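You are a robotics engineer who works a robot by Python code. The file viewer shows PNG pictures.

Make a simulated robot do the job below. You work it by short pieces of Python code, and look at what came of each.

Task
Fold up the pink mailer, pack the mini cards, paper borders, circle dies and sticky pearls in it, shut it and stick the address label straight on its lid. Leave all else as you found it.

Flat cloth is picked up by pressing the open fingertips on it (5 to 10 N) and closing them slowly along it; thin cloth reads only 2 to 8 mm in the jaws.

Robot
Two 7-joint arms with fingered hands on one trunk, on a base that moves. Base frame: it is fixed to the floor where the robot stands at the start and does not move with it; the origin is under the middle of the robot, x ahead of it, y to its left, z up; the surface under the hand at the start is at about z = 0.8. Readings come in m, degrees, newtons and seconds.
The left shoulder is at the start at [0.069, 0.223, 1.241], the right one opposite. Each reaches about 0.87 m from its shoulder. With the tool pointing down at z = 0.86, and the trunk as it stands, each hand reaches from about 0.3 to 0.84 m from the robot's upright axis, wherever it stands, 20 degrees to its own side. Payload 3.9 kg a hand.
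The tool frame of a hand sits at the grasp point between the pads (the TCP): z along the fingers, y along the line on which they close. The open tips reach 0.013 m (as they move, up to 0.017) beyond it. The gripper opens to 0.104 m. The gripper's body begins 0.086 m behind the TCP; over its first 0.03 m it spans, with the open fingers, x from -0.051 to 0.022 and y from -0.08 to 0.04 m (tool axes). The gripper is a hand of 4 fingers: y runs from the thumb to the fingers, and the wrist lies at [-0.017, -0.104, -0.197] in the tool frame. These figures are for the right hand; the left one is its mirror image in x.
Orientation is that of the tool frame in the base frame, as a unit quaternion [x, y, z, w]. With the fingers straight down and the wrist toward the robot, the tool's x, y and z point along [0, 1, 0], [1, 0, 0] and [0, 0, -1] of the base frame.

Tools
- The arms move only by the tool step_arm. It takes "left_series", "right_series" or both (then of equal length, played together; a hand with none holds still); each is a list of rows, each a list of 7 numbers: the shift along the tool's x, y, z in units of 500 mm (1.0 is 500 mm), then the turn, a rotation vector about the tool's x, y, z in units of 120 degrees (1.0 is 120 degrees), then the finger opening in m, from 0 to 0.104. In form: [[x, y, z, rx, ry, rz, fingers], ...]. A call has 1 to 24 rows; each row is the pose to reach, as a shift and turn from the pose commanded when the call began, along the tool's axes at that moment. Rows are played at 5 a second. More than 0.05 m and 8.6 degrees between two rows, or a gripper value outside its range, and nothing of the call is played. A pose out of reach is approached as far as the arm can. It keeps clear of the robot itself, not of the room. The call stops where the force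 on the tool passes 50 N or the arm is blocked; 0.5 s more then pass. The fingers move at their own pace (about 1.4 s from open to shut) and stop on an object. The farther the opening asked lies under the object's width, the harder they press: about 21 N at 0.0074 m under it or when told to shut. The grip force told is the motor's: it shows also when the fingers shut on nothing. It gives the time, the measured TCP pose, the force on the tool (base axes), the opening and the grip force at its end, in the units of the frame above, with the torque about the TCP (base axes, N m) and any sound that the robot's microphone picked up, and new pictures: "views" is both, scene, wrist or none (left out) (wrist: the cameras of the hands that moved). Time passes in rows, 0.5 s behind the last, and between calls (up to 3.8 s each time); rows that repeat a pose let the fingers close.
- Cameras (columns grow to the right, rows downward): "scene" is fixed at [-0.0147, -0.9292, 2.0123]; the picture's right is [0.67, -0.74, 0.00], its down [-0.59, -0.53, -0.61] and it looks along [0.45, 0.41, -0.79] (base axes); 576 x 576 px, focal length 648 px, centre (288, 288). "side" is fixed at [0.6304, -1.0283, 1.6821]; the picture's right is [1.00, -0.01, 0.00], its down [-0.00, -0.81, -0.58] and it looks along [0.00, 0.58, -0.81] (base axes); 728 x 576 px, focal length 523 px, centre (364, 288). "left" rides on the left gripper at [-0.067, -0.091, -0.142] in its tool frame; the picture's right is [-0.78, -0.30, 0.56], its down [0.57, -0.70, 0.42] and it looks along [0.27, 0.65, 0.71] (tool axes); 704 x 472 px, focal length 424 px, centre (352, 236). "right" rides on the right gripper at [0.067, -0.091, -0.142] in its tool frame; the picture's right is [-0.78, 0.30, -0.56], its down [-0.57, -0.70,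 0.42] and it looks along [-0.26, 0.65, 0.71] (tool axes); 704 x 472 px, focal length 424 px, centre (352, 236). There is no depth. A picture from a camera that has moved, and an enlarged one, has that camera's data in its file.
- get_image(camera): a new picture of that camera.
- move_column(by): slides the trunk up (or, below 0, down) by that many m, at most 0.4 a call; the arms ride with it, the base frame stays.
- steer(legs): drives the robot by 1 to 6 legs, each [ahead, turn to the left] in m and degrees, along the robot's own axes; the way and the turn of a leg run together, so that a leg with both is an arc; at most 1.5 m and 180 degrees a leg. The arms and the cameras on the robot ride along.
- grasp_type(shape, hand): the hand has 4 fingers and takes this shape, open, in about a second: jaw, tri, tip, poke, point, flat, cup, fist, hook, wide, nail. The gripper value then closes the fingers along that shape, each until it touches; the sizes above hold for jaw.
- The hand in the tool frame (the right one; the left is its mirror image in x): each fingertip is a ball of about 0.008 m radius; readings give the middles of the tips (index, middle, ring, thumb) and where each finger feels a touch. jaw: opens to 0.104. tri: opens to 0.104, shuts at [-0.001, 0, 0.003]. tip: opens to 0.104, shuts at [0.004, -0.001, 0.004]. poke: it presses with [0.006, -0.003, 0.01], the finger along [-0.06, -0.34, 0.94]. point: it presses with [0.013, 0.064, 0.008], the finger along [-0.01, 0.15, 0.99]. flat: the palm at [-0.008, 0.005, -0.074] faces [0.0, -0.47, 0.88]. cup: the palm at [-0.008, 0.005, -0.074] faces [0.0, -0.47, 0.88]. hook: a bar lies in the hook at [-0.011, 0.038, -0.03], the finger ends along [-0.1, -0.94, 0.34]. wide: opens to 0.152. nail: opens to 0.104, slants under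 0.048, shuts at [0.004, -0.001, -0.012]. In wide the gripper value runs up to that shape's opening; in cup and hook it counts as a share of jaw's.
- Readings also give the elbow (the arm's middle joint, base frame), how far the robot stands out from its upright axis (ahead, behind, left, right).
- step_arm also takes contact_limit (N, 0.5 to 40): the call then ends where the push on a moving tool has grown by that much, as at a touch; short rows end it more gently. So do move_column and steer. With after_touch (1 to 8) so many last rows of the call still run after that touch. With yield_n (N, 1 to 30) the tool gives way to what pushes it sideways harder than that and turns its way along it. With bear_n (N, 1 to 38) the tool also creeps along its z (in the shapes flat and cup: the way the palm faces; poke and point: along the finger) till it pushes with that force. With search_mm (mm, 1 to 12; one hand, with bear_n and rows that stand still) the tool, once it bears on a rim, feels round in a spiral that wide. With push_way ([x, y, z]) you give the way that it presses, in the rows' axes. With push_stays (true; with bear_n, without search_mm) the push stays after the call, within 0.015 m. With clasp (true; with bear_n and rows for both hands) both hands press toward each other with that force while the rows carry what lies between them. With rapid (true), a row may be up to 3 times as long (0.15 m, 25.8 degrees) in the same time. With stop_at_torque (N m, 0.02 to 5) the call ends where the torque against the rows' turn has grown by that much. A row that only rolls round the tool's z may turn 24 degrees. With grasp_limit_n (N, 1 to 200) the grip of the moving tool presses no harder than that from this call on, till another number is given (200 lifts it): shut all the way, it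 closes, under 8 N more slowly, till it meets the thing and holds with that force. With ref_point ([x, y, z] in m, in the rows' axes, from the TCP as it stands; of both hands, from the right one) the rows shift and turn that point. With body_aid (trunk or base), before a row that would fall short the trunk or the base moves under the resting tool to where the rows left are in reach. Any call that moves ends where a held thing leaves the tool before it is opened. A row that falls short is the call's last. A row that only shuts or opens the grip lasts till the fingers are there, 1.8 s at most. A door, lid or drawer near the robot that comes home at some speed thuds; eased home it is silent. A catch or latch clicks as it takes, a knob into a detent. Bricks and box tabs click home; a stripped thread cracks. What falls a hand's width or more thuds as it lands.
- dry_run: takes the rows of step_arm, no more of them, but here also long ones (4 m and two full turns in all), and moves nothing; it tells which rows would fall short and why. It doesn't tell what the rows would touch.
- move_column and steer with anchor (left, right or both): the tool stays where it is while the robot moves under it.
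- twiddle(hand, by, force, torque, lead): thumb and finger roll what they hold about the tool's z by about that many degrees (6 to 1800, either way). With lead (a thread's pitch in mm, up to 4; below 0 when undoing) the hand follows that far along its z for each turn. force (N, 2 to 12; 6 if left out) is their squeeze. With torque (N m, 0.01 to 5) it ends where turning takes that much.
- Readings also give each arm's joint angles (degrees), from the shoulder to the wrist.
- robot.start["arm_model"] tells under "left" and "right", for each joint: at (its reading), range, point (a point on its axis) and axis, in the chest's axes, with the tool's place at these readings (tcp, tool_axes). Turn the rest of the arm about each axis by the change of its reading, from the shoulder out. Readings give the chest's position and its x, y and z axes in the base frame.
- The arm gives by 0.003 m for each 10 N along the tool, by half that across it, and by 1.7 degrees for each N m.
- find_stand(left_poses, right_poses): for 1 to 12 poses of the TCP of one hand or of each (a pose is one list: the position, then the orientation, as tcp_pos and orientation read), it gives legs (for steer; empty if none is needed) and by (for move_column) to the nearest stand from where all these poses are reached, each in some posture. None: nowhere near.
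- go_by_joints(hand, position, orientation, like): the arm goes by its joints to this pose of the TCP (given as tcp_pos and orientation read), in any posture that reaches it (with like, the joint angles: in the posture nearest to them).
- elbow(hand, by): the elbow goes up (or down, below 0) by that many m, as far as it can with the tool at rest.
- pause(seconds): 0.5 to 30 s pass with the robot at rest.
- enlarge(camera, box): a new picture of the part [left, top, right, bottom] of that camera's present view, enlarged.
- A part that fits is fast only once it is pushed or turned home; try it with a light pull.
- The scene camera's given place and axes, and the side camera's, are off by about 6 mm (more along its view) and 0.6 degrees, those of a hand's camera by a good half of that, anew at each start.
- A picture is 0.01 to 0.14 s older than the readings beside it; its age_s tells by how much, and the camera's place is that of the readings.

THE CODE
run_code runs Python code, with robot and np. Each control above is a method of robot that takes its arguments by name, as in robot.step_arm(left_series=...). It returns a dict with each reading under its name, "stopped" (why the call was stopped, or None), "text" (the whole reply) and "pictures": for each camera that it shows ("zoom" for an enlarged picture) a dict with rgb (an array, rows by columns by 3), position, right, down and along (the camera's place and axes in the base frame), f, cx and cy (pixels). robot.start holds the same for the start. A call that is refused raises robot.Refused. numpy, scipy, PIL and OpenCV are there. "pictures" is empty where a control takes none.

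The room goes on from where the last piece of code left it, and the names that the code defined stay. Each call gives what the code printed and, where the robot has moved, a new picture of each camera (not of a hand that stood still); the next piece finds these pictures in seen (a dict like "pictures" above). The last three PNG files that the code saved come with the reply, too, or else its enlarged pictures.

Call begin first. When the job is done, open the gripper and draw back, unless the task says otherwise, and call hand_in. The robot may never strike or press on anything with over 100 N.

Request:
begin()

```text
The code runs in /workdir/runs/start0.
clock: 0.0
left_tcp_pos: [0.4234, 0.1161, 0.9673]
left_orientation: [0.707, 0.707, 0.0, 0.0]
left_contact_force: [-0.4, 0.1, -0.2]
left_wrist_torque: [0.01, -0.03, 0.01]
left_opening: 0.1037
left_grip_force: 0.1
left_shape: jaw
left_fingertips: [[-0.0126, 0.0587, 0.0029], [0.0115, 0.0598, 0.0035], [0.0356, 0.0598, 0.0001], [-0.0001, -0.0597, 0.0004]]
left_joint angles: [-1.6, 15.7, -36.3, 139.3, -11.4, -99.1, 35.4]
left_elbow: [0.0847, 0.2824, 0.9579]
right_tcp_pos: [0.398, -0.3104, 1.0007]
right_orientation: [0.707, 0.707, 0.0, 0.0]
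right_contact_force: [-0.2, -0.7, 0.4]
right_wrist_torque: [0.02, 0.01, 0.03]
right_opening: 0.1036
right_grip_force: 0.0
right_shape: jaw
right_fingertips: [[0.0122, 0.0588, 0.0031], [-0.0107, 0.0602, 0.0033], [-0.0348, 0.0584, 0.0001], [-0.0002, -0.0594, 0.0009]]
right_joint angles: [-0.2, 146.7, -40.0, 143.8, -14.6, -12.4, 144.1]
right_elbow: [0.0928, -0.3964, 1.4722]
trunk travel left (down, up): [-0.694, 0.246]
robot x, y, heading: [0.0017, 0.0037, 0.0]
stands out: [0.5, 0.235, 0.358, 0.475]
chest position: [-0.0002, 0.0, 1.2405]
chest axes: [[1.0, 0.0, -0.0001], [0.0, 1.0, 0.0001], [0.0001, -0.0001, 1.0]]
at 0 s; pictures: scene, right, left, side
```

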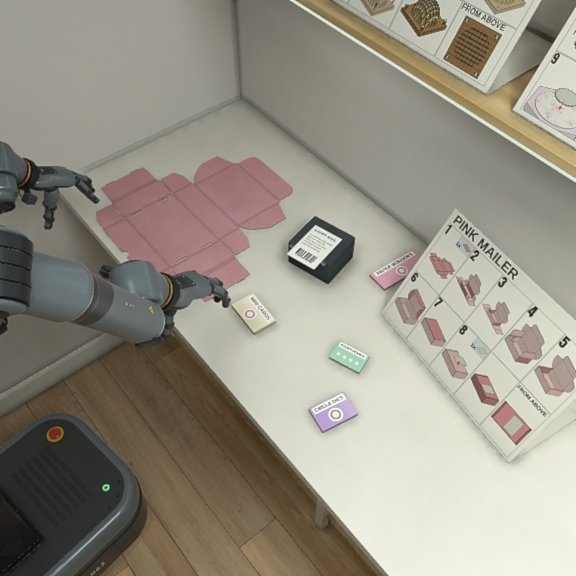

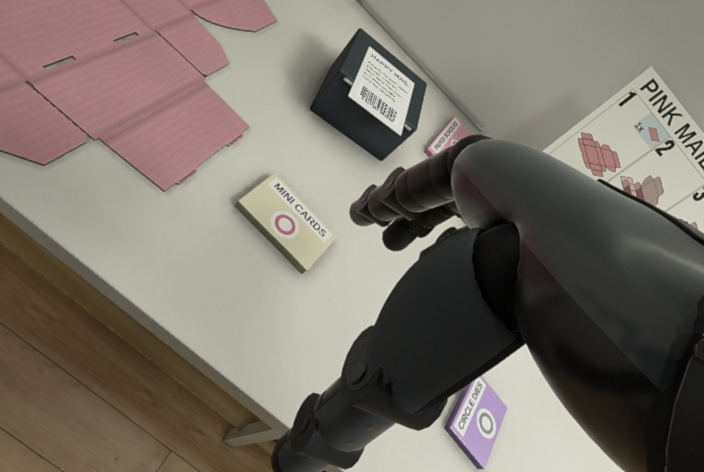

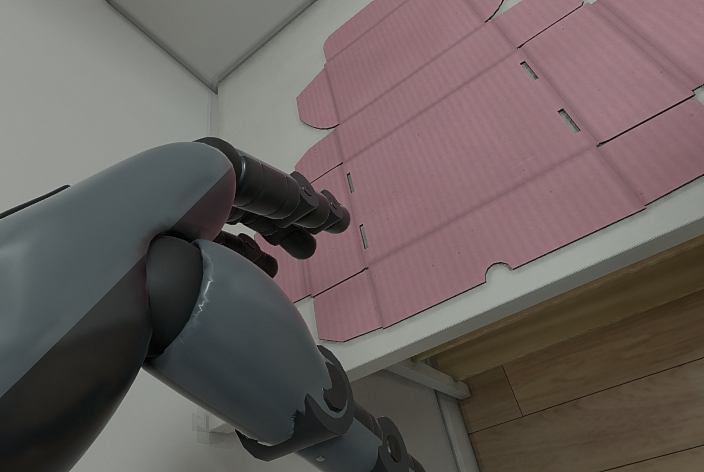

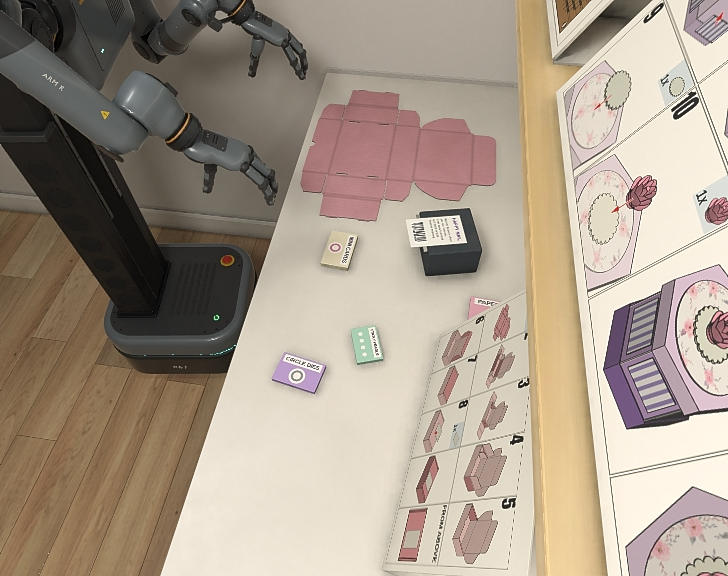

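```python
import numpy as np
from PIL import Image
def save(r,name,cam='zoom'):
    Image.fromarray(r['pictures'][cam]['rgb']).save(name)
r=robot.enlarge(camera='scene',box=[380,200,576,470]); save(r,'a.png')
print(r['text'])
r=robot.enlarge(camera='scene',box=[85,140,305,310]); save(r,'b.png')
r=robot.enlarge(camera='side',box=[290,80,510,240]); save(r,'c.png')
print(robot.start['arm_model'])
import time
```

```text
2.13 times; it has an f, cx and cy of its own
{'left': {'at': [-1.62, 15.69, -36.31, 139.25, -11.37, -99.1, 35.43], 'range': [[-66.0, 170.0], [-23.0, 147.0], [-147.0, 147.0], [2.0, 144.0], [-164.0, 164.0], [-115.0, 115.0], [-172.0, 172.0]], 'point': [[0.0699, 0.1536, 0.0001], [0.0693, 0.2231, 0.0001], [0.0668, 0.2466, -0.0834], [0.0851, 0.2845, -0.2836], [0.1625, 0.2146, -0.2399], [0.3179, 0.1321, -0.0769], [0.351, 0.1321, -0.1209]], 'axis': [[0.0, -0.9554, -0.2954], [0.9996, 0.0084, -0.027], [0.0282, -0.2702, 0.9624], [-0.5912, -0.7808, -0.2019], [-0.5475, 0.5724, -0.6104], [-0.4629, -0.8149, -0.349], [-0.6017, -0.0003, 0.7987]], 'slides': [False, False, False, False, False, False, False], 'tcp': [0.4223, 0.1154, -0.2735], 'tool_axes': [[-0.0002, 1.0, 0.0001], [1.0, 0.0002, -0.0001], [-0.0001, 0.0001, -1.0]]}, 'right': {'at': [-0.24, 146.68, -39.97, 143.81, -14.63, -12.37, 144.14], 'range': [[-66.0, 170.0], [-23.0, 147.0], [-147.0, 147.0], [2.0, 144.0], [-164.0, 164.0], [-115.0, 115.0], [-172.0, 172.0]], 'point': [[0.0699, -0.1534, 0.0001], [0.0698, -0.223, 0.0001], [0.07, -0.2706, 0.0726], [0.0933, -0.3978, 0.2311], [0.1607, -0.4067, 0.1408], [0.2936, -0.3276, -0.0425], [0.3267, -0.3276, -0.0864]], 'axis': [[0.0, -0.9553, 0.2956], [-1.0, 0.0012, 0.0039], [0.0026, -0.5493, 0.8356], [0.6449, 0.6396, 0.4184], [0.4492, 0.1258, -0.8845], [0.4678, 0.8104, 0.3528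], [0.6019, 0.0002, -0.7986]], 'slides': [False, False, False, False, False, False, False], 'tcp': [0.3981, -0.3108, -0.239], 'tool_axes': [[-0.0001, 1.0, 0.0003], [1.0, 0.0001, 0.0001], [0.0001, 0.0003, -1.0]]}}
at 0 s; pictures: a.png, b.png, c.png
```

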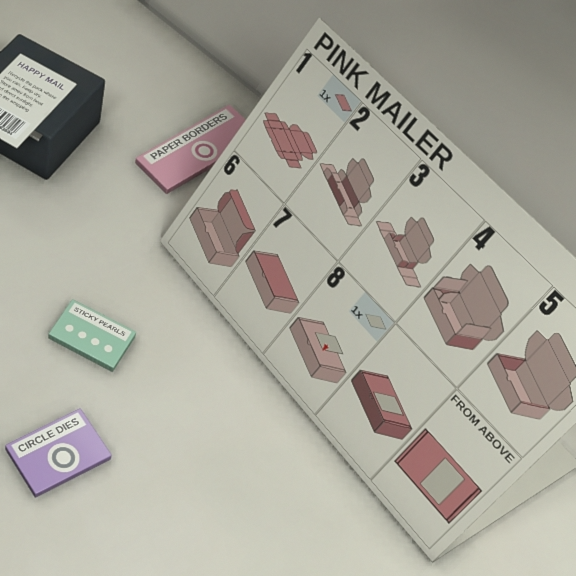

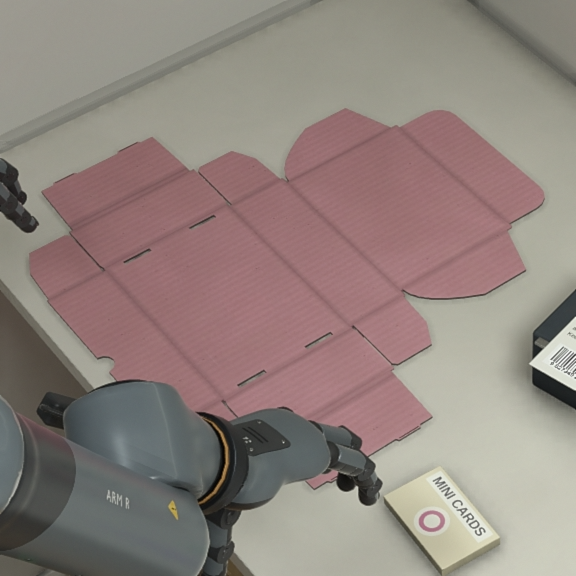

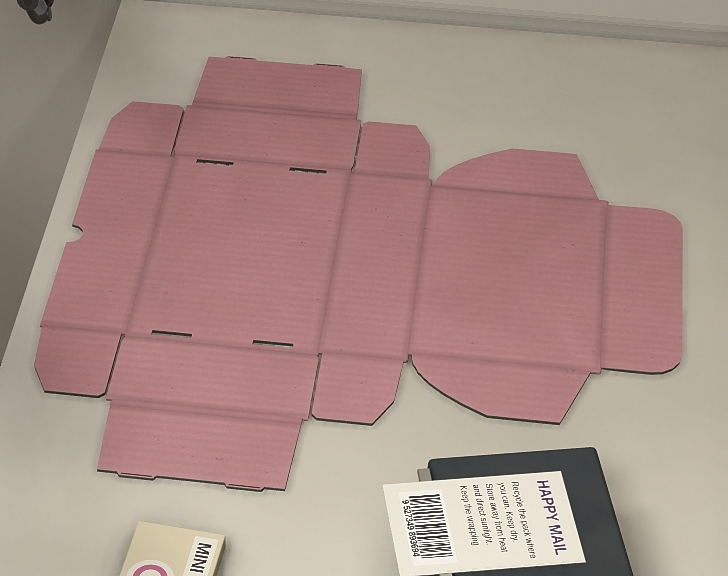

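```python
r=robot.enlarge(camera='scene',box=[420,235,520,335]); save(r,'a.png')
r=robot.enlarge(camera='scene',box=[480,300,576,400]); save(r,'b.png')
r=robot.enlarge(camera='scene',box=[385,280,485,380]); save(r,'c.png')
```

```text
at 0 s; pictures: a.png, b.png, c.png
```

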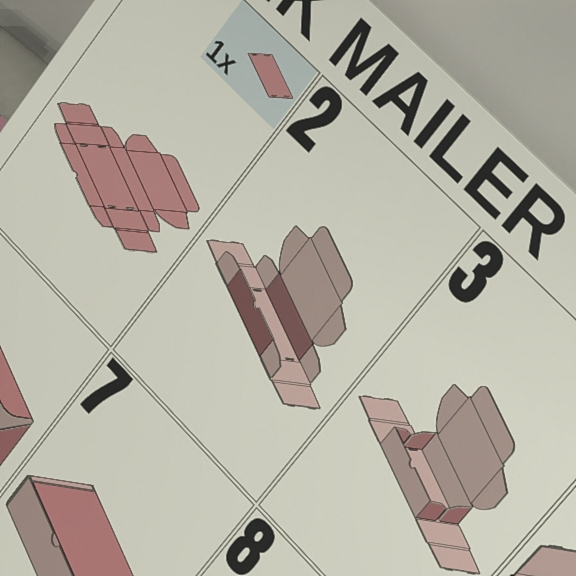

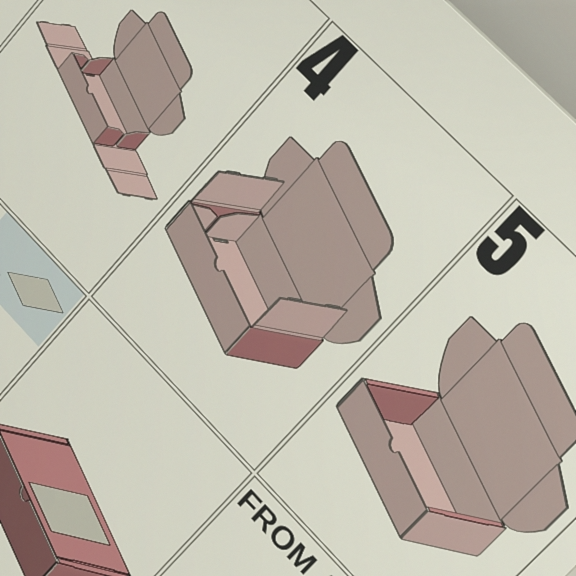

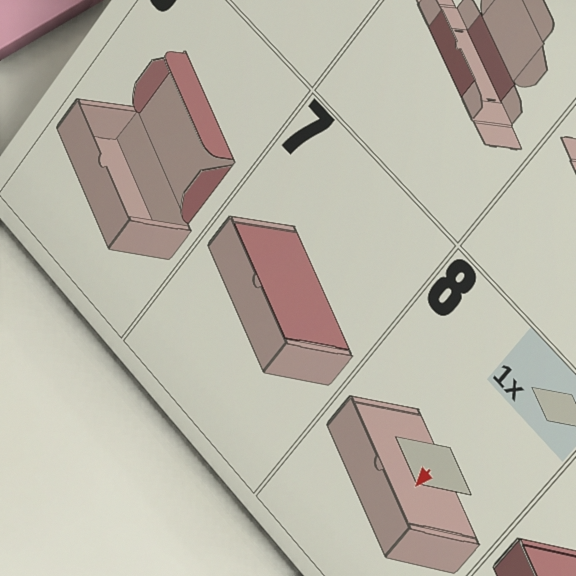

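```python
r=robot.enlarge(camera='scene',box=[440,340,550,460]); save(r,'a.png')
r=robot.enlarge(camera='side',box=[420,290,550,440]); save(r,'b.png')
r=robot.enlarge(camera='side',box=[385,430,540,576]); save(r,'c.png')
```

```text
at 0 s; pictures: a.png, b.png, c.png
```

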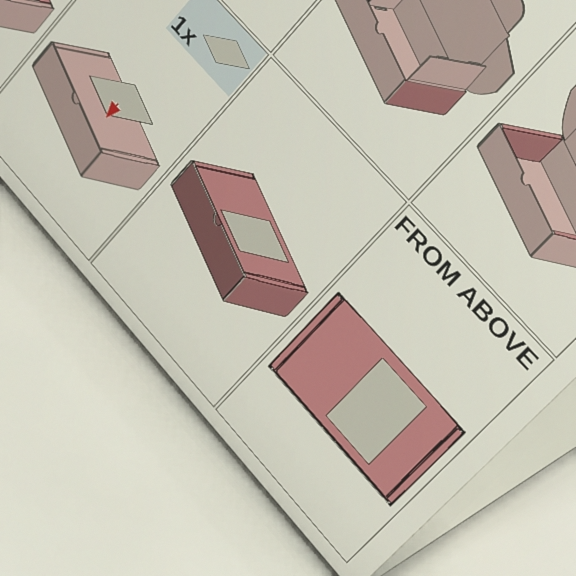

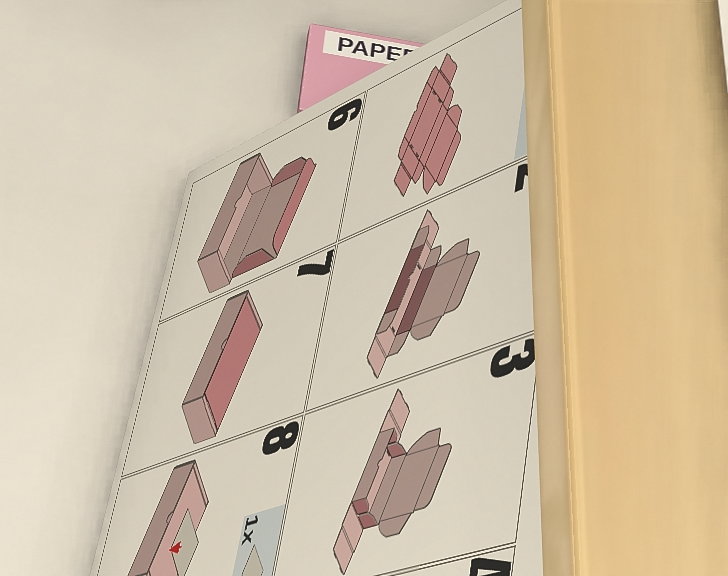

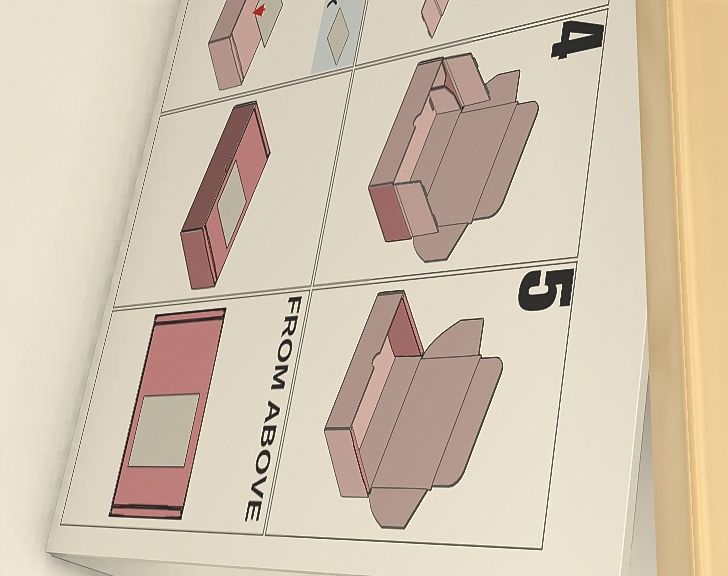

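```python
import cv2, json
from scipy.spatial.transform import Rotation as Rot
def camd(p):
    return dict(pos=np.array(p['position'],float),R=np.array([p['right'],p['down'],p['along']],float),f=p['f'],cx=p['cx'],cy=p['cy'])
def ray(p,u,v):
    c=camd(p); d=np.array([(u-c['cx'])/c['f'],(v-c['cy'])/c['f'],1.0])@c['R']
    return c['pos'],d/np.linalg.norm(d)
def onz(p,u,v,z=0.8):
    o,d=ray(p,u,v); t=(z-o[2])/d[2]; return o+t*d
def proj(p,X):
    c=camd(p); X=np.asarray(X,float); q=(X-c['pos'])@c['R'].T
    return np.stack([c['cx']+c['f']*q[...,0]/q[...,2], c['cy']+c['f']*q[...,1]/q[...,2]],-1)
def tri(obs):
    A=np.zeros((3,3));b=np.zeros(3)
    for p,u,v in obs:
        o,d=ray(p,u,v); M=np.eye(3)-np.outer(d,d); A+=M; b+=M@o
    X=np.linalg.solve(A,b)
    return X,[float(np.linalg.norm(np.cross(X-ray(p,u,v)[0],ray(p,u,v)[1]))) for p,u,v in obs]
def topview(p,x0,x1,y0,y1,z=0.8,res=0.0006,grid=0.05):
    # image: up = +x, left = +y
    H=int((x1-x0)/res); W=int((y1-y0)/res)
    xs=x1-(np.arange(H)+.5)*res; ys=y1-(np.arange(W)+.5)*res
    X=np.stack(list(np.meshgrid(xs,ys,indexing='ij'))+[np.full((H,W),z)],-1)
    uv=proj(p,X).astype(np.float32)
    im=cv2.remap(np.ascontiguousarray(p['rgb']),uv[...,0]-.5,uv[...,1]-.5,cv2.INTER_CUBIC)
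    if grid:
        for x in np.arange(np.ceil(x0/grid)*grid,x1,grid):
            r_=int((x1-x)/res); cv2.line(im,(0,r_),(8,r_),(0,0,255),1); cv2.putText(im,'%.2f'%x,(10,r_+4),0,0.4,(0,0,255),1)
            for y in np.arange(np.ceil(y0/grid)*grid,y1,grid):
                c_=int((y1-y)/res); cv2.drawMarker(im,(c_,r_),(0,0,255),cv2.MARKER_CROSS,5,1)
        for y in np.arange(np.ceil(y0/grid)*grid,y1,grid):
            c_=int((y1-y)/res); cv2.putText(im,'%.2f'%y,(c_-15,12),0,0.4,(0,0,255),1)
    return im
def sv(im,name): Image.fromarray(im).save(name)
S0=robot.start['pictures']
print(robot.start.keys())
zs=robot.enlarge(camera='side',box=[290,80,510,240])['pictures']['zoom']
zc=robot.enlarge(camera='scene',box=[85,120,305,340])['pictures']['zoom']
sv(topview(zs,0.42,0.98,-0.12,0.44),'a.png')
sv(topview(zc,0.42,0.98,-0.12,0.44),'b.png')
sv(topview(S0['left'],0.42,0.98,-0.12,0.44),'c.png')
```

```text
dict_keys(['stopped', 'text', 'clock', 'left_tcp_pos', 'left_orientation', 'left_contact_force', 'left_wrist_torque', 'left_opening', 'left_grip_force', 'left_shape', 'left_fingertips', 'left_joint angles', 'left_elbow', 'right_tcp_pos', 'right_orientation', 'right_contact_force', 'right_wrist_torque', 'right_opening', 'right_grip_force', 'right_shape', 'right_fingertips', 'right_joint angles', 'right_elbow', 'trunk travel left (down, up)', 'robot x, y, heading', 'stands out', 'chest position', 'chest axes', 'pictures', 'arm_model'])
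at 0 s; pictures: a.png, b.png, c.png
```

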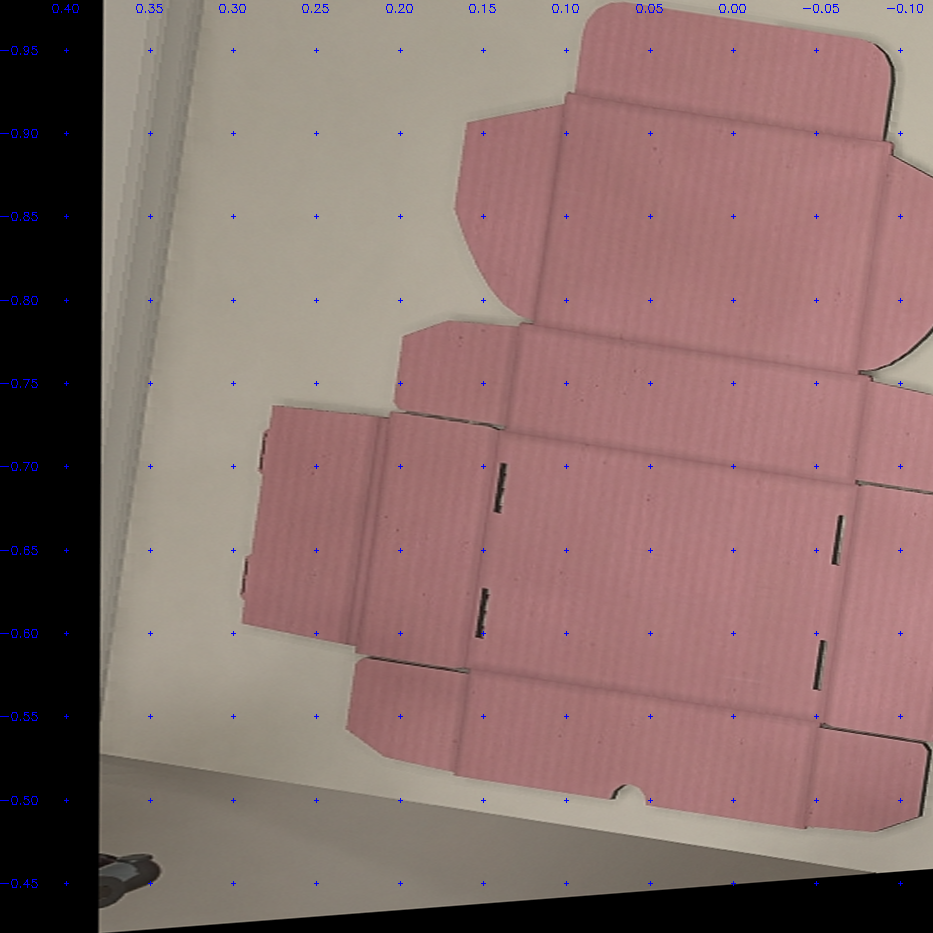

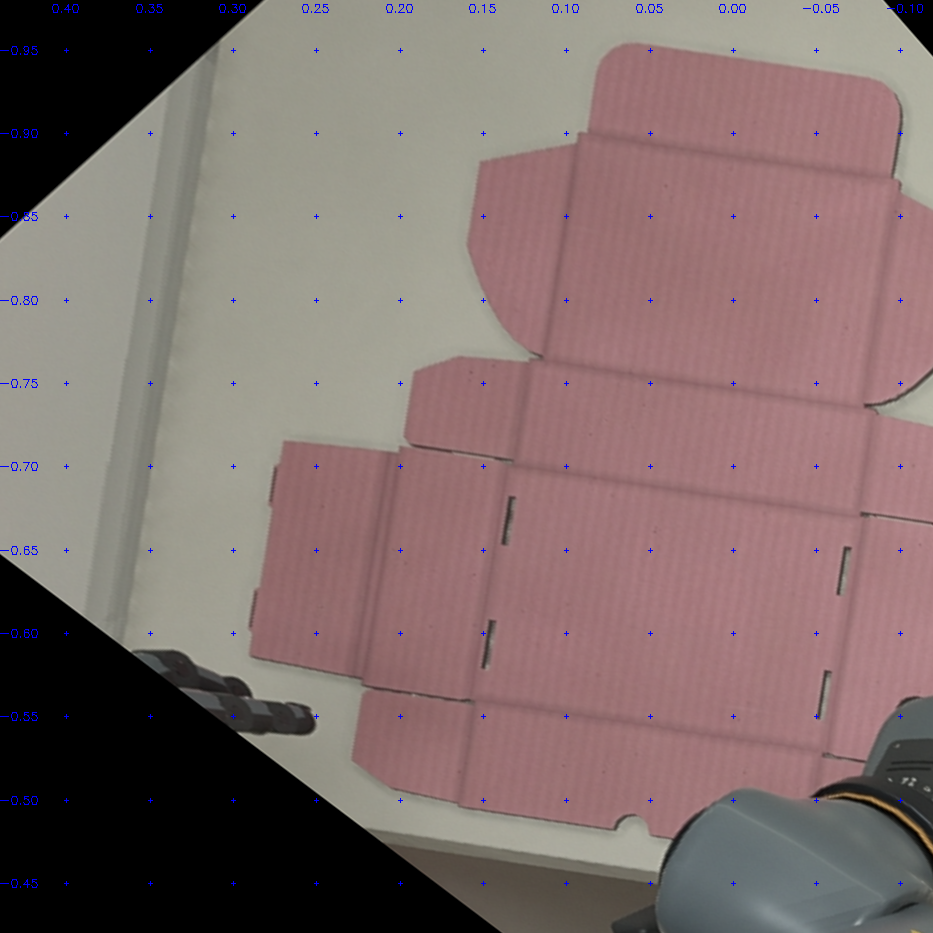

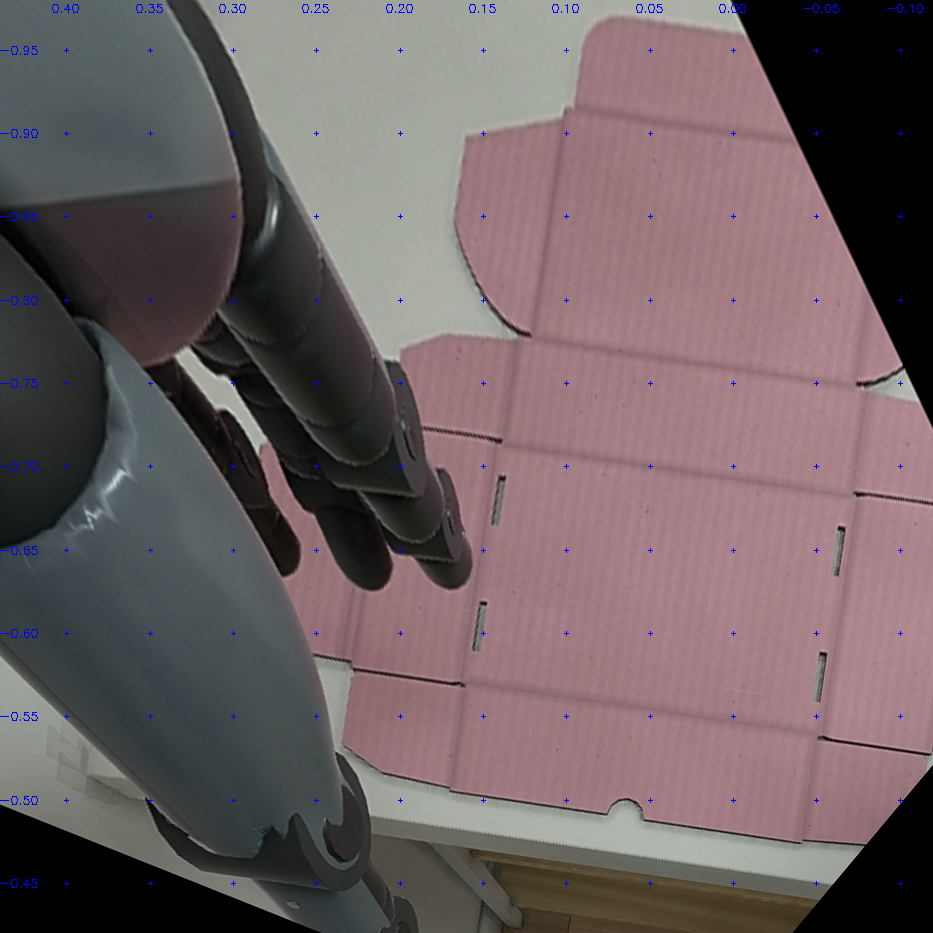

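```python
sv(topview(S0['side'],0.1,1.2,-1.0,0.55,res=0.0015,grid=0.1),'a.png')
sv(topview(S0['scene'],0.1,1.2,-1.0,0.55,res=0.0015,grid=0.1),'b.png')
# shelf front edge: line in both cameras
def plane(p,a,b):
    o,d1=ray(p,*a); _,d2=ray(p,*b); n=np.cross(d1,d2); return n/np.linalg.norm(n),o
n1,o1=plane(S0['scene'],(292,0),(576,180)); n2,o2=plane(S0['side'],(516,0),(548,576))
for y in (0.3,0,-0.3,-0.6):
    A=np.array([n1,n2,[0,1,0]]); print(np.linalg.solve(A,[n1@o1,n2@o2,y]))
print(robot.start['text'])
r=robot.enlarge(camera='side',box=[395,195,505,285]); save(r,'c.png')
```

```text
[0.91333671 0.3        1.38303303]
[0.86932103 0.         1.38289235]
[ 0.82530535 -0.3         1.38275167]
[ 0.78128967 -0.6         1.38261099]
clock: 0.0
left_tcp_pos: [0.4234, 0.1161, 0.9673]
left_orientation: [0.707, 0.707, 0.0, 0.0]
left_contact_force: [-0.4, 0.1, -0.2]
left_wrist_torque: [0.01, -0.03, 0.01]
left_opening: 0.1037
left_grip_force: 0.1
left_shape: jaw
left_fingertips: [[-0.0126, 0.0587, 0.0029], [0.0115, 0.0598, 0.0035], [0.0356, 0.0598, 0.0001], [-0.0001, -0.0597, 0.0004]]
left_joint angles: [-1.6, 15.7, -36.3, 139.3, -11.4, -99.1, 35.4]
left_elbow: [0.0847, 0.2824, 0.9579]
right_tcp_pos: [0.398, -0.3104, 1.0007]
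right_orientation: [0.707, 0.707, 0.0, 0.0]
right_contact_force: [-0.2, -0.7, 0.4]
right_wrist_torque: [0.02, 0.01, 0.03]
right_opening: 0.1036
right_grip_force: 0.0
right_shape: jaw
right_fingertips: [[0.0122, 0.0588, 0.0031], [-0.0107, 0.0602, 0.0033], [-0.0348, 0.0584, 0.0001], [-0.0002, -0.0594, 0.0009]]
right_joint angles: [-0.2, 146.7, -40.0, 143.8, -14.6, -12.4, 144.1]
right_elbow: [0.0928, -0.3964, 1.4722]
trunk travel left (down, up): [-0.694, 0.246]
robot x, y, heading: [0.0017, 0.0037, 0.0]
stands out: [0.5, 0.235, 0.358, 0.475]
chest position: [-0.0002, 0.0, 1.2405]
chest axes: [[1.0, 0.0, -0.0001], [0.0, 1.0, 0.0001], [0.0001, -0.0001, 1.0]]
at 0 s; pictures: a.png, b.png, c.png
```

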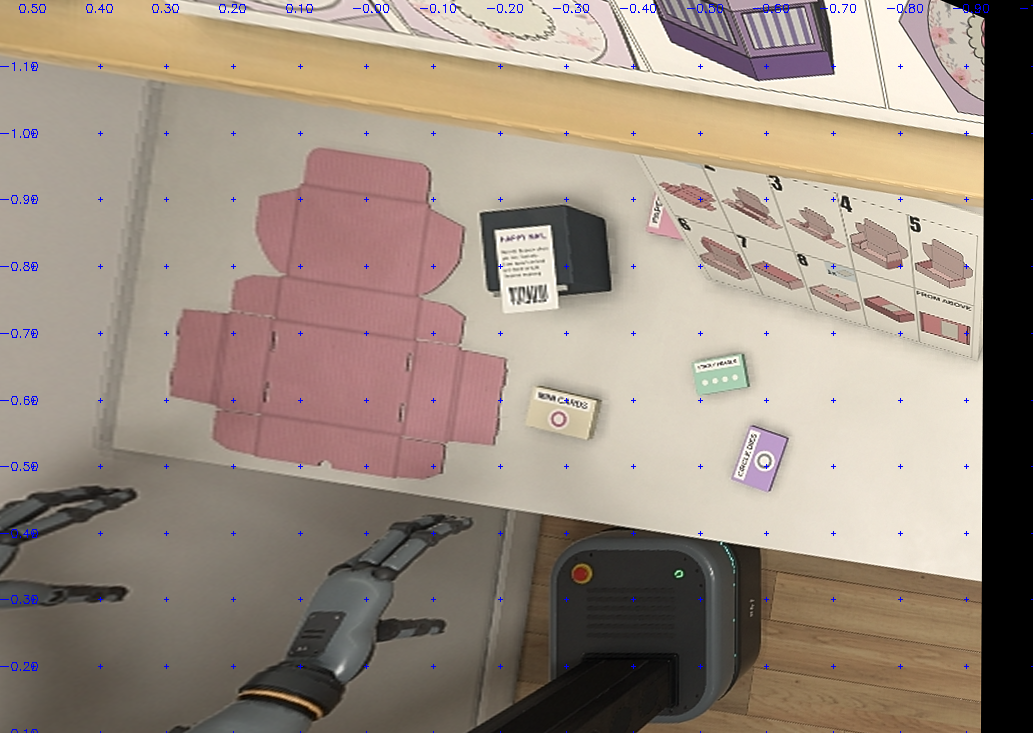

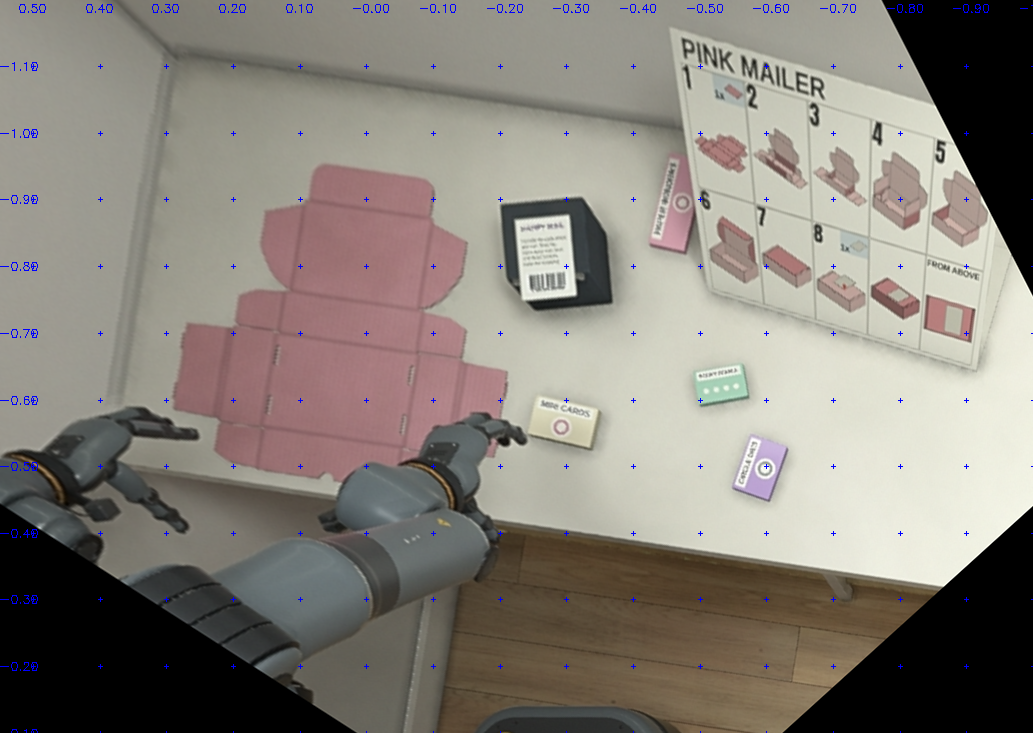

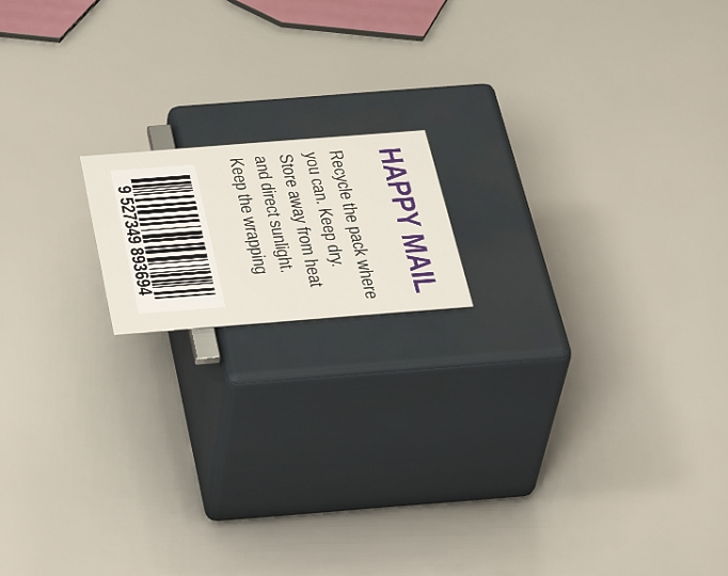

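```python
lib=r'''
import numpy as np, cv2, time
from PIL import Image
from scipy.spatial.transform import Rotation as Rot, Slerp
ST={}
LOG=[]
def upd(r):
    for k,v in r.items():
        if k not in('pictures','text'): ST[k]=v
    return r
def pose(h): return np.array(ST[h+'_tcp_pos'],float), Rot.from_quat(ST[h+'_orientation']).as_matrix()
def force(h): return np.array(ST[h+'_contact_force'],float)
def tips(h):
    p,R=pose(h); return p+np.array(ST[h+'_fingertips'])@R.T
OPEN={'left':0.104,'right':0.104}
R0=np.array([[0,1,0],[1,0,0],[0,0,-1.]]).T
def rot(ax,deg):
    a={'x':[1,0,0],'y':[0,1,0],'z':[0,0,1]}[ax] if isinstance(ax,str) else ax
    a=np.array(a,float); return Rot.from_rotvec(a/np.linalg.norm(a)*np.radians(deg)).as_matrix()
def row(h,p,R,o,base=None):
    p0,Rb=base if base is not None else pose(h)
    return list(Rb.T@(np.asarray(p)-p0)/0.5)+list(np.degrees(Rot.from_matrix(Rb.T@R).as_rotvec())/120)+[float(np.clip(o,0,0.152))]
def interp(a,b,n):
    s=Slerp([0,1],Rot.from_matrix([a[1],b[1]]))
    return [(a[0]+(b[0]-a[0])*t,s(t).as_matrix(),a[2]+(b[2]-a[2])*t) for t in np.arange(1,n+1)/n]
def nsteps(a,b,ds,da):
    ang=np.degrees(np.linalg.norm(Rot.from_matrix(a[1].T@b[1]).as_rotvec()))
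    return max(1,int(np.ceil(np.linalg.norm(b[0]-a[0])/ds)),int(np.ceil(ang/da)))
def cur(h):
    p,R=pose(h); return (p,R,OPEN[h])
def fill(h,w,prev):
    p=prev[0] if w[0] is None else np.array(w[0],float)
    R=prev[1] if len(w)<2 or w[1] is None else w[1]
    o=prev[2] if len(w)<3 or w[2] is None else w[2]
    return (p,R,o)
def brief(hs=('left','right')):
    for h in hs:
        print(h,'p',np.round(pose(h)[0],4),'F',ST[h+'_contact_force'],'T',ST[h+'_wrist_torque'],'op',ST[h+'_opening'],'gf',ST[h+'_grip_force'],'elb',ST[h+'_elbow'])
def extra(r):
    skip=('clock','left_tcp','right_tcp','left_ori','right_ori','left_contact','right_contact','left_wrist','right_wrist','left_open','right_open','left_grip','right_grip','left_shape','right_shape','left_fingertips','right_fingertips','left_joint','right_joint','left_elbow','right_elbow','trunk travel','robot x','stands out','chest ')
    t=[l for l in r['text'].split('\n') if l.strip() and not l.startswith(skip)]
    if t: print('   |',' | '.join(t))
def play(seq,quiet=False,**kw):
    """seq: {hand:[(p,R,o),...]} equal lengths"""
    n=len(next(iter(seq.values()))); i=0; r=None
    while i<n:
        a={h+'_series':[row(h,*w) for w in s[i:i+24]] for h,s in seq.items()}
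        r=upd(robot.step_arm(**a,**kw)); LOG.append(r['text'])
        for h,s in seq.items(): OPEN[h]=s[min(i+23,n-1)][2]
        if not quiet or r['stopped']: extra(r)
        if r['stopped']: break
        i+=24
    return r
def go(h,*ws,ds=0.03,da=7,hold=0,quiet=False,**kw):
    prev=cur(h); s=[]
    for w in ws:
        w=fill(h,w,prev); s+=interp(prev,w,nsteps(prev,w,ds,da)); prev=w
    s+=[s[-1]]*hold
    r=play({h:s},quiet=quiet,**kw)
    if not quiet: brief([h])
    return r
def go2(wl,wr,ds=0.03,da=7,hold=0,quiet=False,**kw):
    pl,pr=cur('left'),cur('right'); sl=[];sr=[]
    for a,b in zip(wl,wr):
        a=fill('left',a,pl); b=fill('right',b,pr)
        n=max(nsteps(pl,a,ds,da),nsteps(pr,b,ds,da))
        sl+=interp(pl,a,n); sr+=interp(pr,b,n); pl,pr=a,b
    sl+=[sl[-1]]*hold; sr+=[sr[-1]]*hold
    r=play({'left':sl,'right':sr},quiet=quiet,**kw)
    if not quiet: brief()
    return r
def dry(h,*ws):
    prev=cur(h); s=[]
    for w in ws:
        w=fill(h,w,prev); s.append(row(h,*w)); prev=w
    r=robot.dry_run(**{h+'_series':s}); print('dry',h,r['text']); return r
def shape(h,s):
    r=upd(robot.grasp_type(shape=s,hand=h)); OPEN[h]=0.152 if s=='wide' else 0.104; extra(r); return r
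def pic(c): 
    return robot.get_image(camera=c)['pictures'][c]
def zoom(c,box): return robot.enlarge(camera=c,box=[int(b) for b in box])['pictures']['zoom']
def wait(s=0.5):
    r=upd(robot.pause(seconds=s)); extra(r); return r
'''
open('lib.py','w').write(lib); exec(lib)
upd(robot.start)
np.set_printoptions(suppress=True,precision=4,linewidth=160)
TH=-8.35
RT=rot('z',TH)
RD=RT@R0
CAL=[]
def grab(h): 
    p=pic(h); CAL.append((h,p,pose(h))); return p
grab('left');grab('right')
dry('right',([0.55,-0.2,1.0],RD))
dry('left',([0.55,0.2,1.0],RD))
r=go2([([0.52,0.20,1.02],RD)],[([0.52,-0.2,1.02],RD)])
print(r['text'])
grab('left');grab('right');
```

```text
dry right every row is in reach
right fingertips at the last pose, as now bent (base frame): [[0.61, -0.197, 0.998], [0.608, -0.22, 0.997], [0.603, -0.244, 1.001], [0.491, -0.192, 1.0]]
dry left every row is in reach
left fingertips at the last pose, as now bent (base frame): [[0.606, 0.179, 0.997], [0.61, 0.201, 0.996], [0.613, 0.225, 1.0], [0.49, 0.208, 0.999]]
   | left joints allow a turn about the tool's z of: [230.0, -60.0] | right joints allow a turn about the tool's z of: [30.0, -40.0]
left p [0.5168 0.2012 1.0193] F [1.0, -0.6, 0.4] T [0.02, 0.01, 0.03] op 0.1037 gf 0.1 elb [0.1715, 0.3028, 0.9789]
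right p [ 0.5164 -0.1988  1.0196] F [-0.4, -0.3, 0.1] T [-0.01, -0.05, -0.01] op 0.1037 gf 0.1 elb [0.2061, -0.3882, 1.4313]
clock: 1.9
left_tcp_pos: [0.5168, 0.2012, 1.0193]
left_orientation: [0.756, 0.655, 0.0, 0.0]
left_contact_force: [1.0, -0.6, 0.4]
left_wrist_torque: [0.02, 0.01, 0.03]
left_opening: 0.1037
left_grip_force: 0.1
left_shape: jaw
left_fingertips: [[-0.0126, 0.0587, 0.0029], [0.0115, 0.0598, 0.0035], [0.0356, 0.0598, 0.0001], [-0.0001, -0.0597, 0.0004]]
left_joint angles: [13.5, 18.1, -10.4, 129.7, 15.1, -100.9, 17.2]
left_elbow: [0.1715, 0.3028, 0.9789]
right_tcp_pos: [0.5164, -0.1988, 1.0196]
right_orientation: [0.757, 0.653, 0.001, -0.001]
right_contact_force: [-0.4, -0.3, 0.1]
right_wrist_torque: [-0.01, -0.05, -0.01]
right_opening: 0.1037
right_grip_force: 0.1
right_shape: jaw
right_fingertips: [[0.0122, 0.0588, 0.0031], [-0.0107, 0.0602, 0.0033], [-0.0352, 0.0595, -0.0005], [-0.0002, -0.0594, 0.0009]]
right_joint angles: [-41.4, 147.0, 26.9, 132.3, 51.7, -38.2, 110.7]
right_elbow: [0.2061, -0.3882, 1.4313]
left joints allow a turn about the tool's z of: [230.0, -60.0]
right joints allow a turn about the tool's z of: [30.0, -40.0]
trunk travel left (down, up): [-0.694, 0.246]
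robot x, y, heading: [0.0017, 0.0037, 0.0]
stands out: [0.598, 0.235, 0.369, 0.463]
chest position: [-0.0012, 0.0006, 1.2412]
chest axes: [[1.0, 0.0, 0.0005], [0.0, 1.0, 0.0003], [-0.0005, -0.0003, 1.0]]
at 2 s; pictures: scene, right, left, side
```

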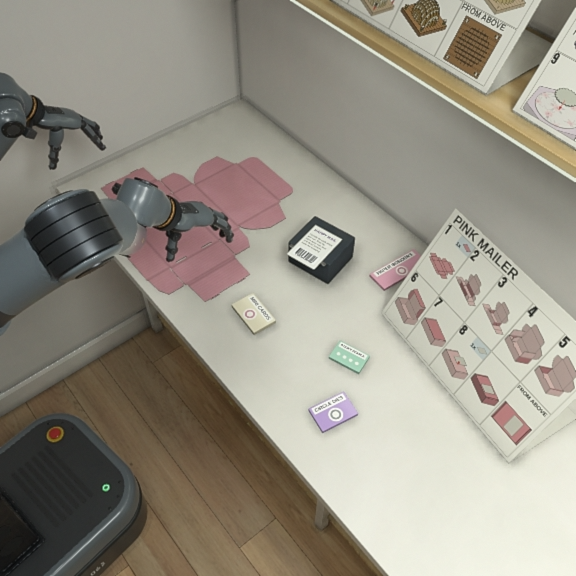

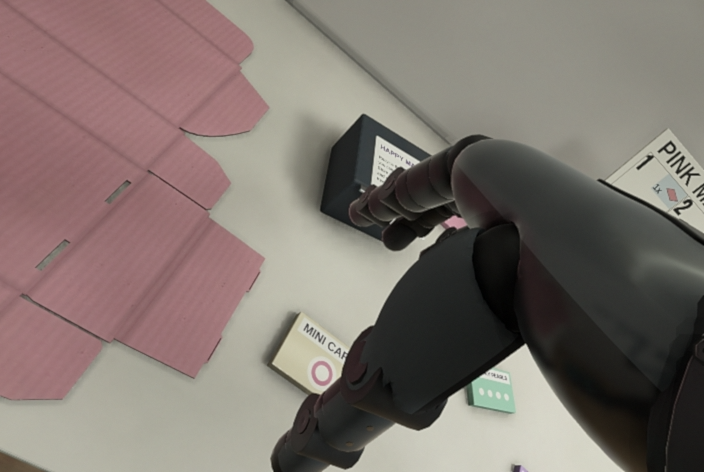

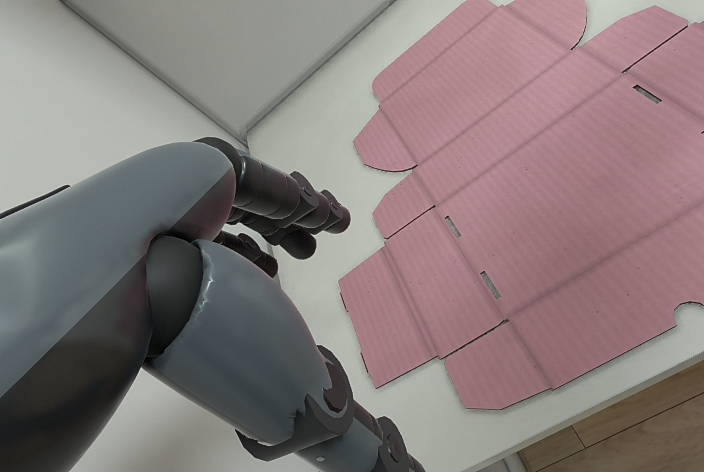

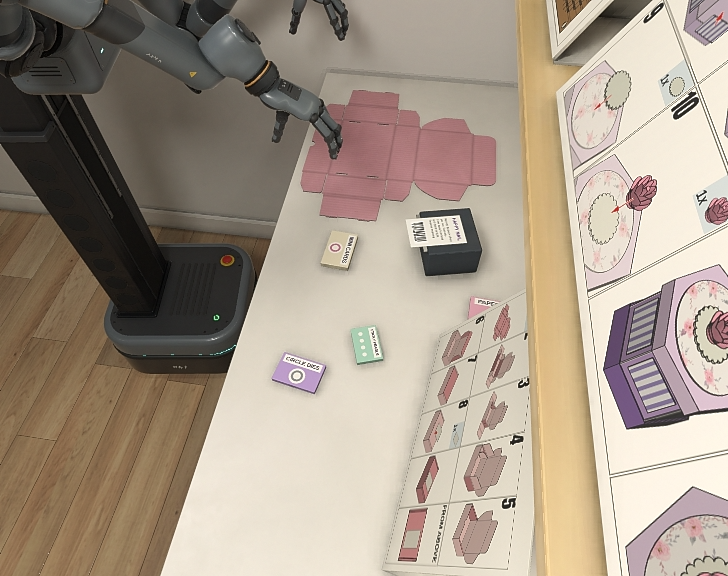

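```python
lib2=r'''
from scipy.optimize import least_squares
AM=robot.start['arm_model']
def chest():
    return np.array(ST['chest position'],float), np.array(ST['chest axes'],float).T
def fk(h,q,ch=None):
    m=AM[h]; cp,cR=ch if ch is not None else chest()
    Rr=np.eye(3); t=np.zeros(3); pts=[]
    for i in range(7):
        a=np.array(m['axis'][i]); a=a/np.linalg.norm(a); P=np.array(m['point'][i])
        pts.append(cp+cR@(Rr@P+t))
        Ri=Rot.from_rotvec(a*np.radians(q[i]-m['at'][i])).as_matrix()
        t=Rr@(P-Ri@P)+t; Rr=Rr@Ri
    p=cp+cR@(Rr@np.array(m['tcp'])+t); R=cR@Rr@np.array(m['tool_axes']).T
    return p,R,np.array(pts)
def ik(h,p,R,q0=None,ch=None,w=0.002,mid=0.0):
    m=AM[h]; rg=np.array(m['range']); q0=np.array(ST[h+'_joint angles'] if q0 is None else q0,float)
    q0=np.clip(q0,rg[:,0]+.6,rg[:,1]-.6)
    def f(q):
        a,b,_=fk(h,q,ch)
        s=(q-rg.mean(1))/((rg[:,1]-rg[:,0])/2)
        return np.r_[(a-p)*100,Rot.from_matrix(b@R.T).as_rotvec()*30,(q-q0)*w,mid*s**4]
    s=least_squares(f,q0,bounds=(rg[:,0]+.5,rg[:,1]-.5),x_scale=30,max_nfev=60)
    a,b,pts=fk(h,s.x,ch)
    return s.x,np.linalg.norm(a-p),np.degrees(np.linalg.norm(Rot.from_matrix(b@R.T).as_rotvec())),pts
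'''
open('lib2.py','w').write(lib2); exec(lib2)
wait(0.5)
for h in ('left','right'):
    p,R,pts=fk(h,ST[h+'_joint angles']); print(p,pose(h)[0],np.abs(R-pose(h)[1]).max()); print(pts)
CAL=CAL[:2]
grab('left');grab('right');
for q0 in ([13,18,-10,130,15,-100,17],[13,18,10,130,-15,-100,-17],[20,50,-30,100,0,-70,0],[20,50,30,100,0,-70,0]):
    print(ik('right',np.array([0.6,-0.1,0.82]),RD,q0,mid=0.1)[:3])
```

```text
| left_mean force: [0.01, -0.03, 0.1] | right_mean force: [-0.1, 0.09, 0.12]
[0.5192 0.2023 1.0205] [0.5172 0.2013 1.0189] 0.003150294959731741
[[0.0706 0.1547 1.2418]
 [0.0754 0.224  1.2424]
 [0.0956 0.2503 1.1622]
 [0.1713 0.3044 0.98  ]
 [0.259  0.2657 1.04  ]
 [0.418  0.2343 1.2168]
 [0.4508 0.2295 1.1729]]
[ 0.5177 -0.1986  1.0203] [ 0.5168 -0.1986  1.0193] 0.0010881411820670003
[[ 0.0706 -0.1523  1.2418]
 [ 0.057  -0.2204  1.2467]
 [ 0.0936 -0.2718  1.3062]
 [ 0.2059 -0.3866  1.4329]
 [ 0.2748 -0.3383  1.3574]
 [ 0.4116 -0.2005  1.2166]
 [ 0.4444 -0.2052  1.1728]]
(array([ 16.2321,   7.9103, -29.9849,  88.6484, -10.6245, -70.9207,  45.5842]), np.float64(7.4410456777751275e-06), np.float64(0.0011691535938047632))
(array([ 12.8055,  -5.859 , -18.4045,  86.4245, -20.8203, -68.1189,  33.297 ]), np.float64(8.800035982162188e-06), np.float64(0.0014198859547906093))
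(array([ 17.5969,  11.5839, -33.1909,  89.2968,  -7.8493, -71.3302,  49.0592]), np.float64(4.232549011980272e-06), np.float64(0.0011080527382699287))
(array([ 13.9346,  -0.0849, -23.2339,  87.314 , -16.5812, -69.5229,  38.323 ]), np.float64(6.28632554111202e-06), np.float64(0.0014041841965580363))
at 2 s; pictures: scene, side
```

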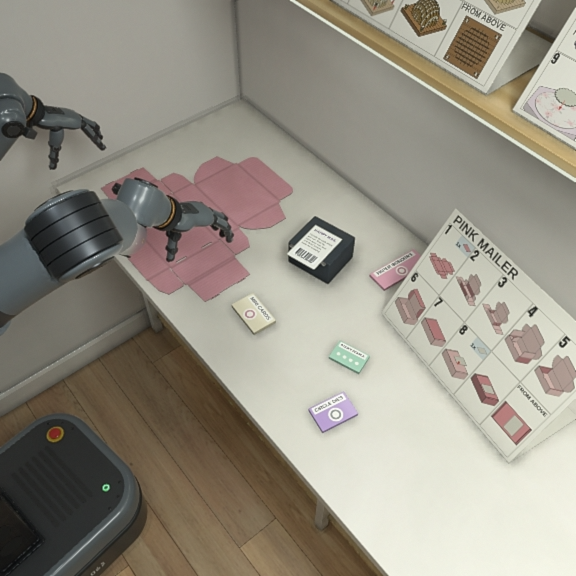

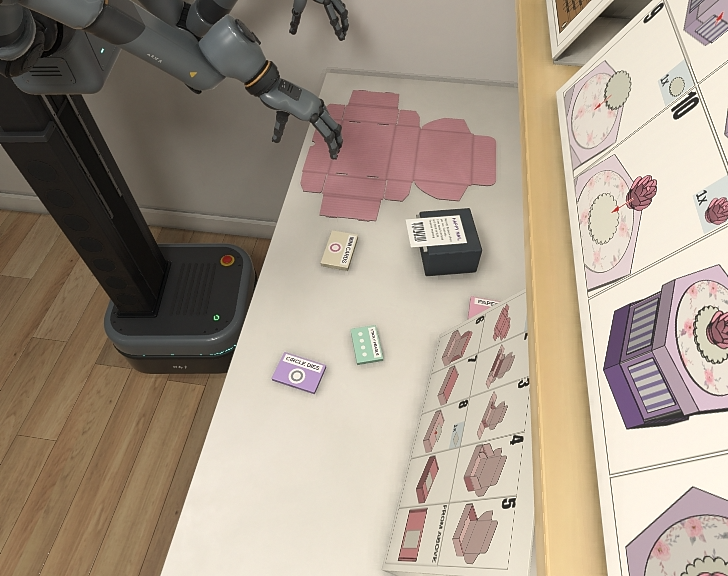

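```python
go('right',([0.52,-0.28,1.0],RD))
for i in range(2):
    try:
        r=upd(robot.elbow(hand='right',by=-0.25)); extra(r); print(ST['right_joint angles'],ST['right_elbow'])
    except robot.Refused as e: print(e)
```

```text
| right joints allow a turn about the tool's z of: [60.0, -40.0]
right p [ 0.5224 -0.2817  1.0035] F [0.4, 0.4, 0.2] T [-0.01, -0.01, 0.02] op 0.1037 gf 0.1 elb [0.1707, -0.4442, 1.396]
   | right hand out of reach, approached as far as the arm can: row 1
[-65.1, 126.0, 44.4, 127.9, 46.8, -43.5, 90.1] [0.1647, -0.467, 1.3605]
   | right hand out of reach, approached as far as the arm can: row 1
[-64.9, 126.0, 44.3, 127.9, 46.8, -43.4, 90.1] [0.1647, -0.467, 1.3605]
at 5 s; pictures: scene, right, side
```

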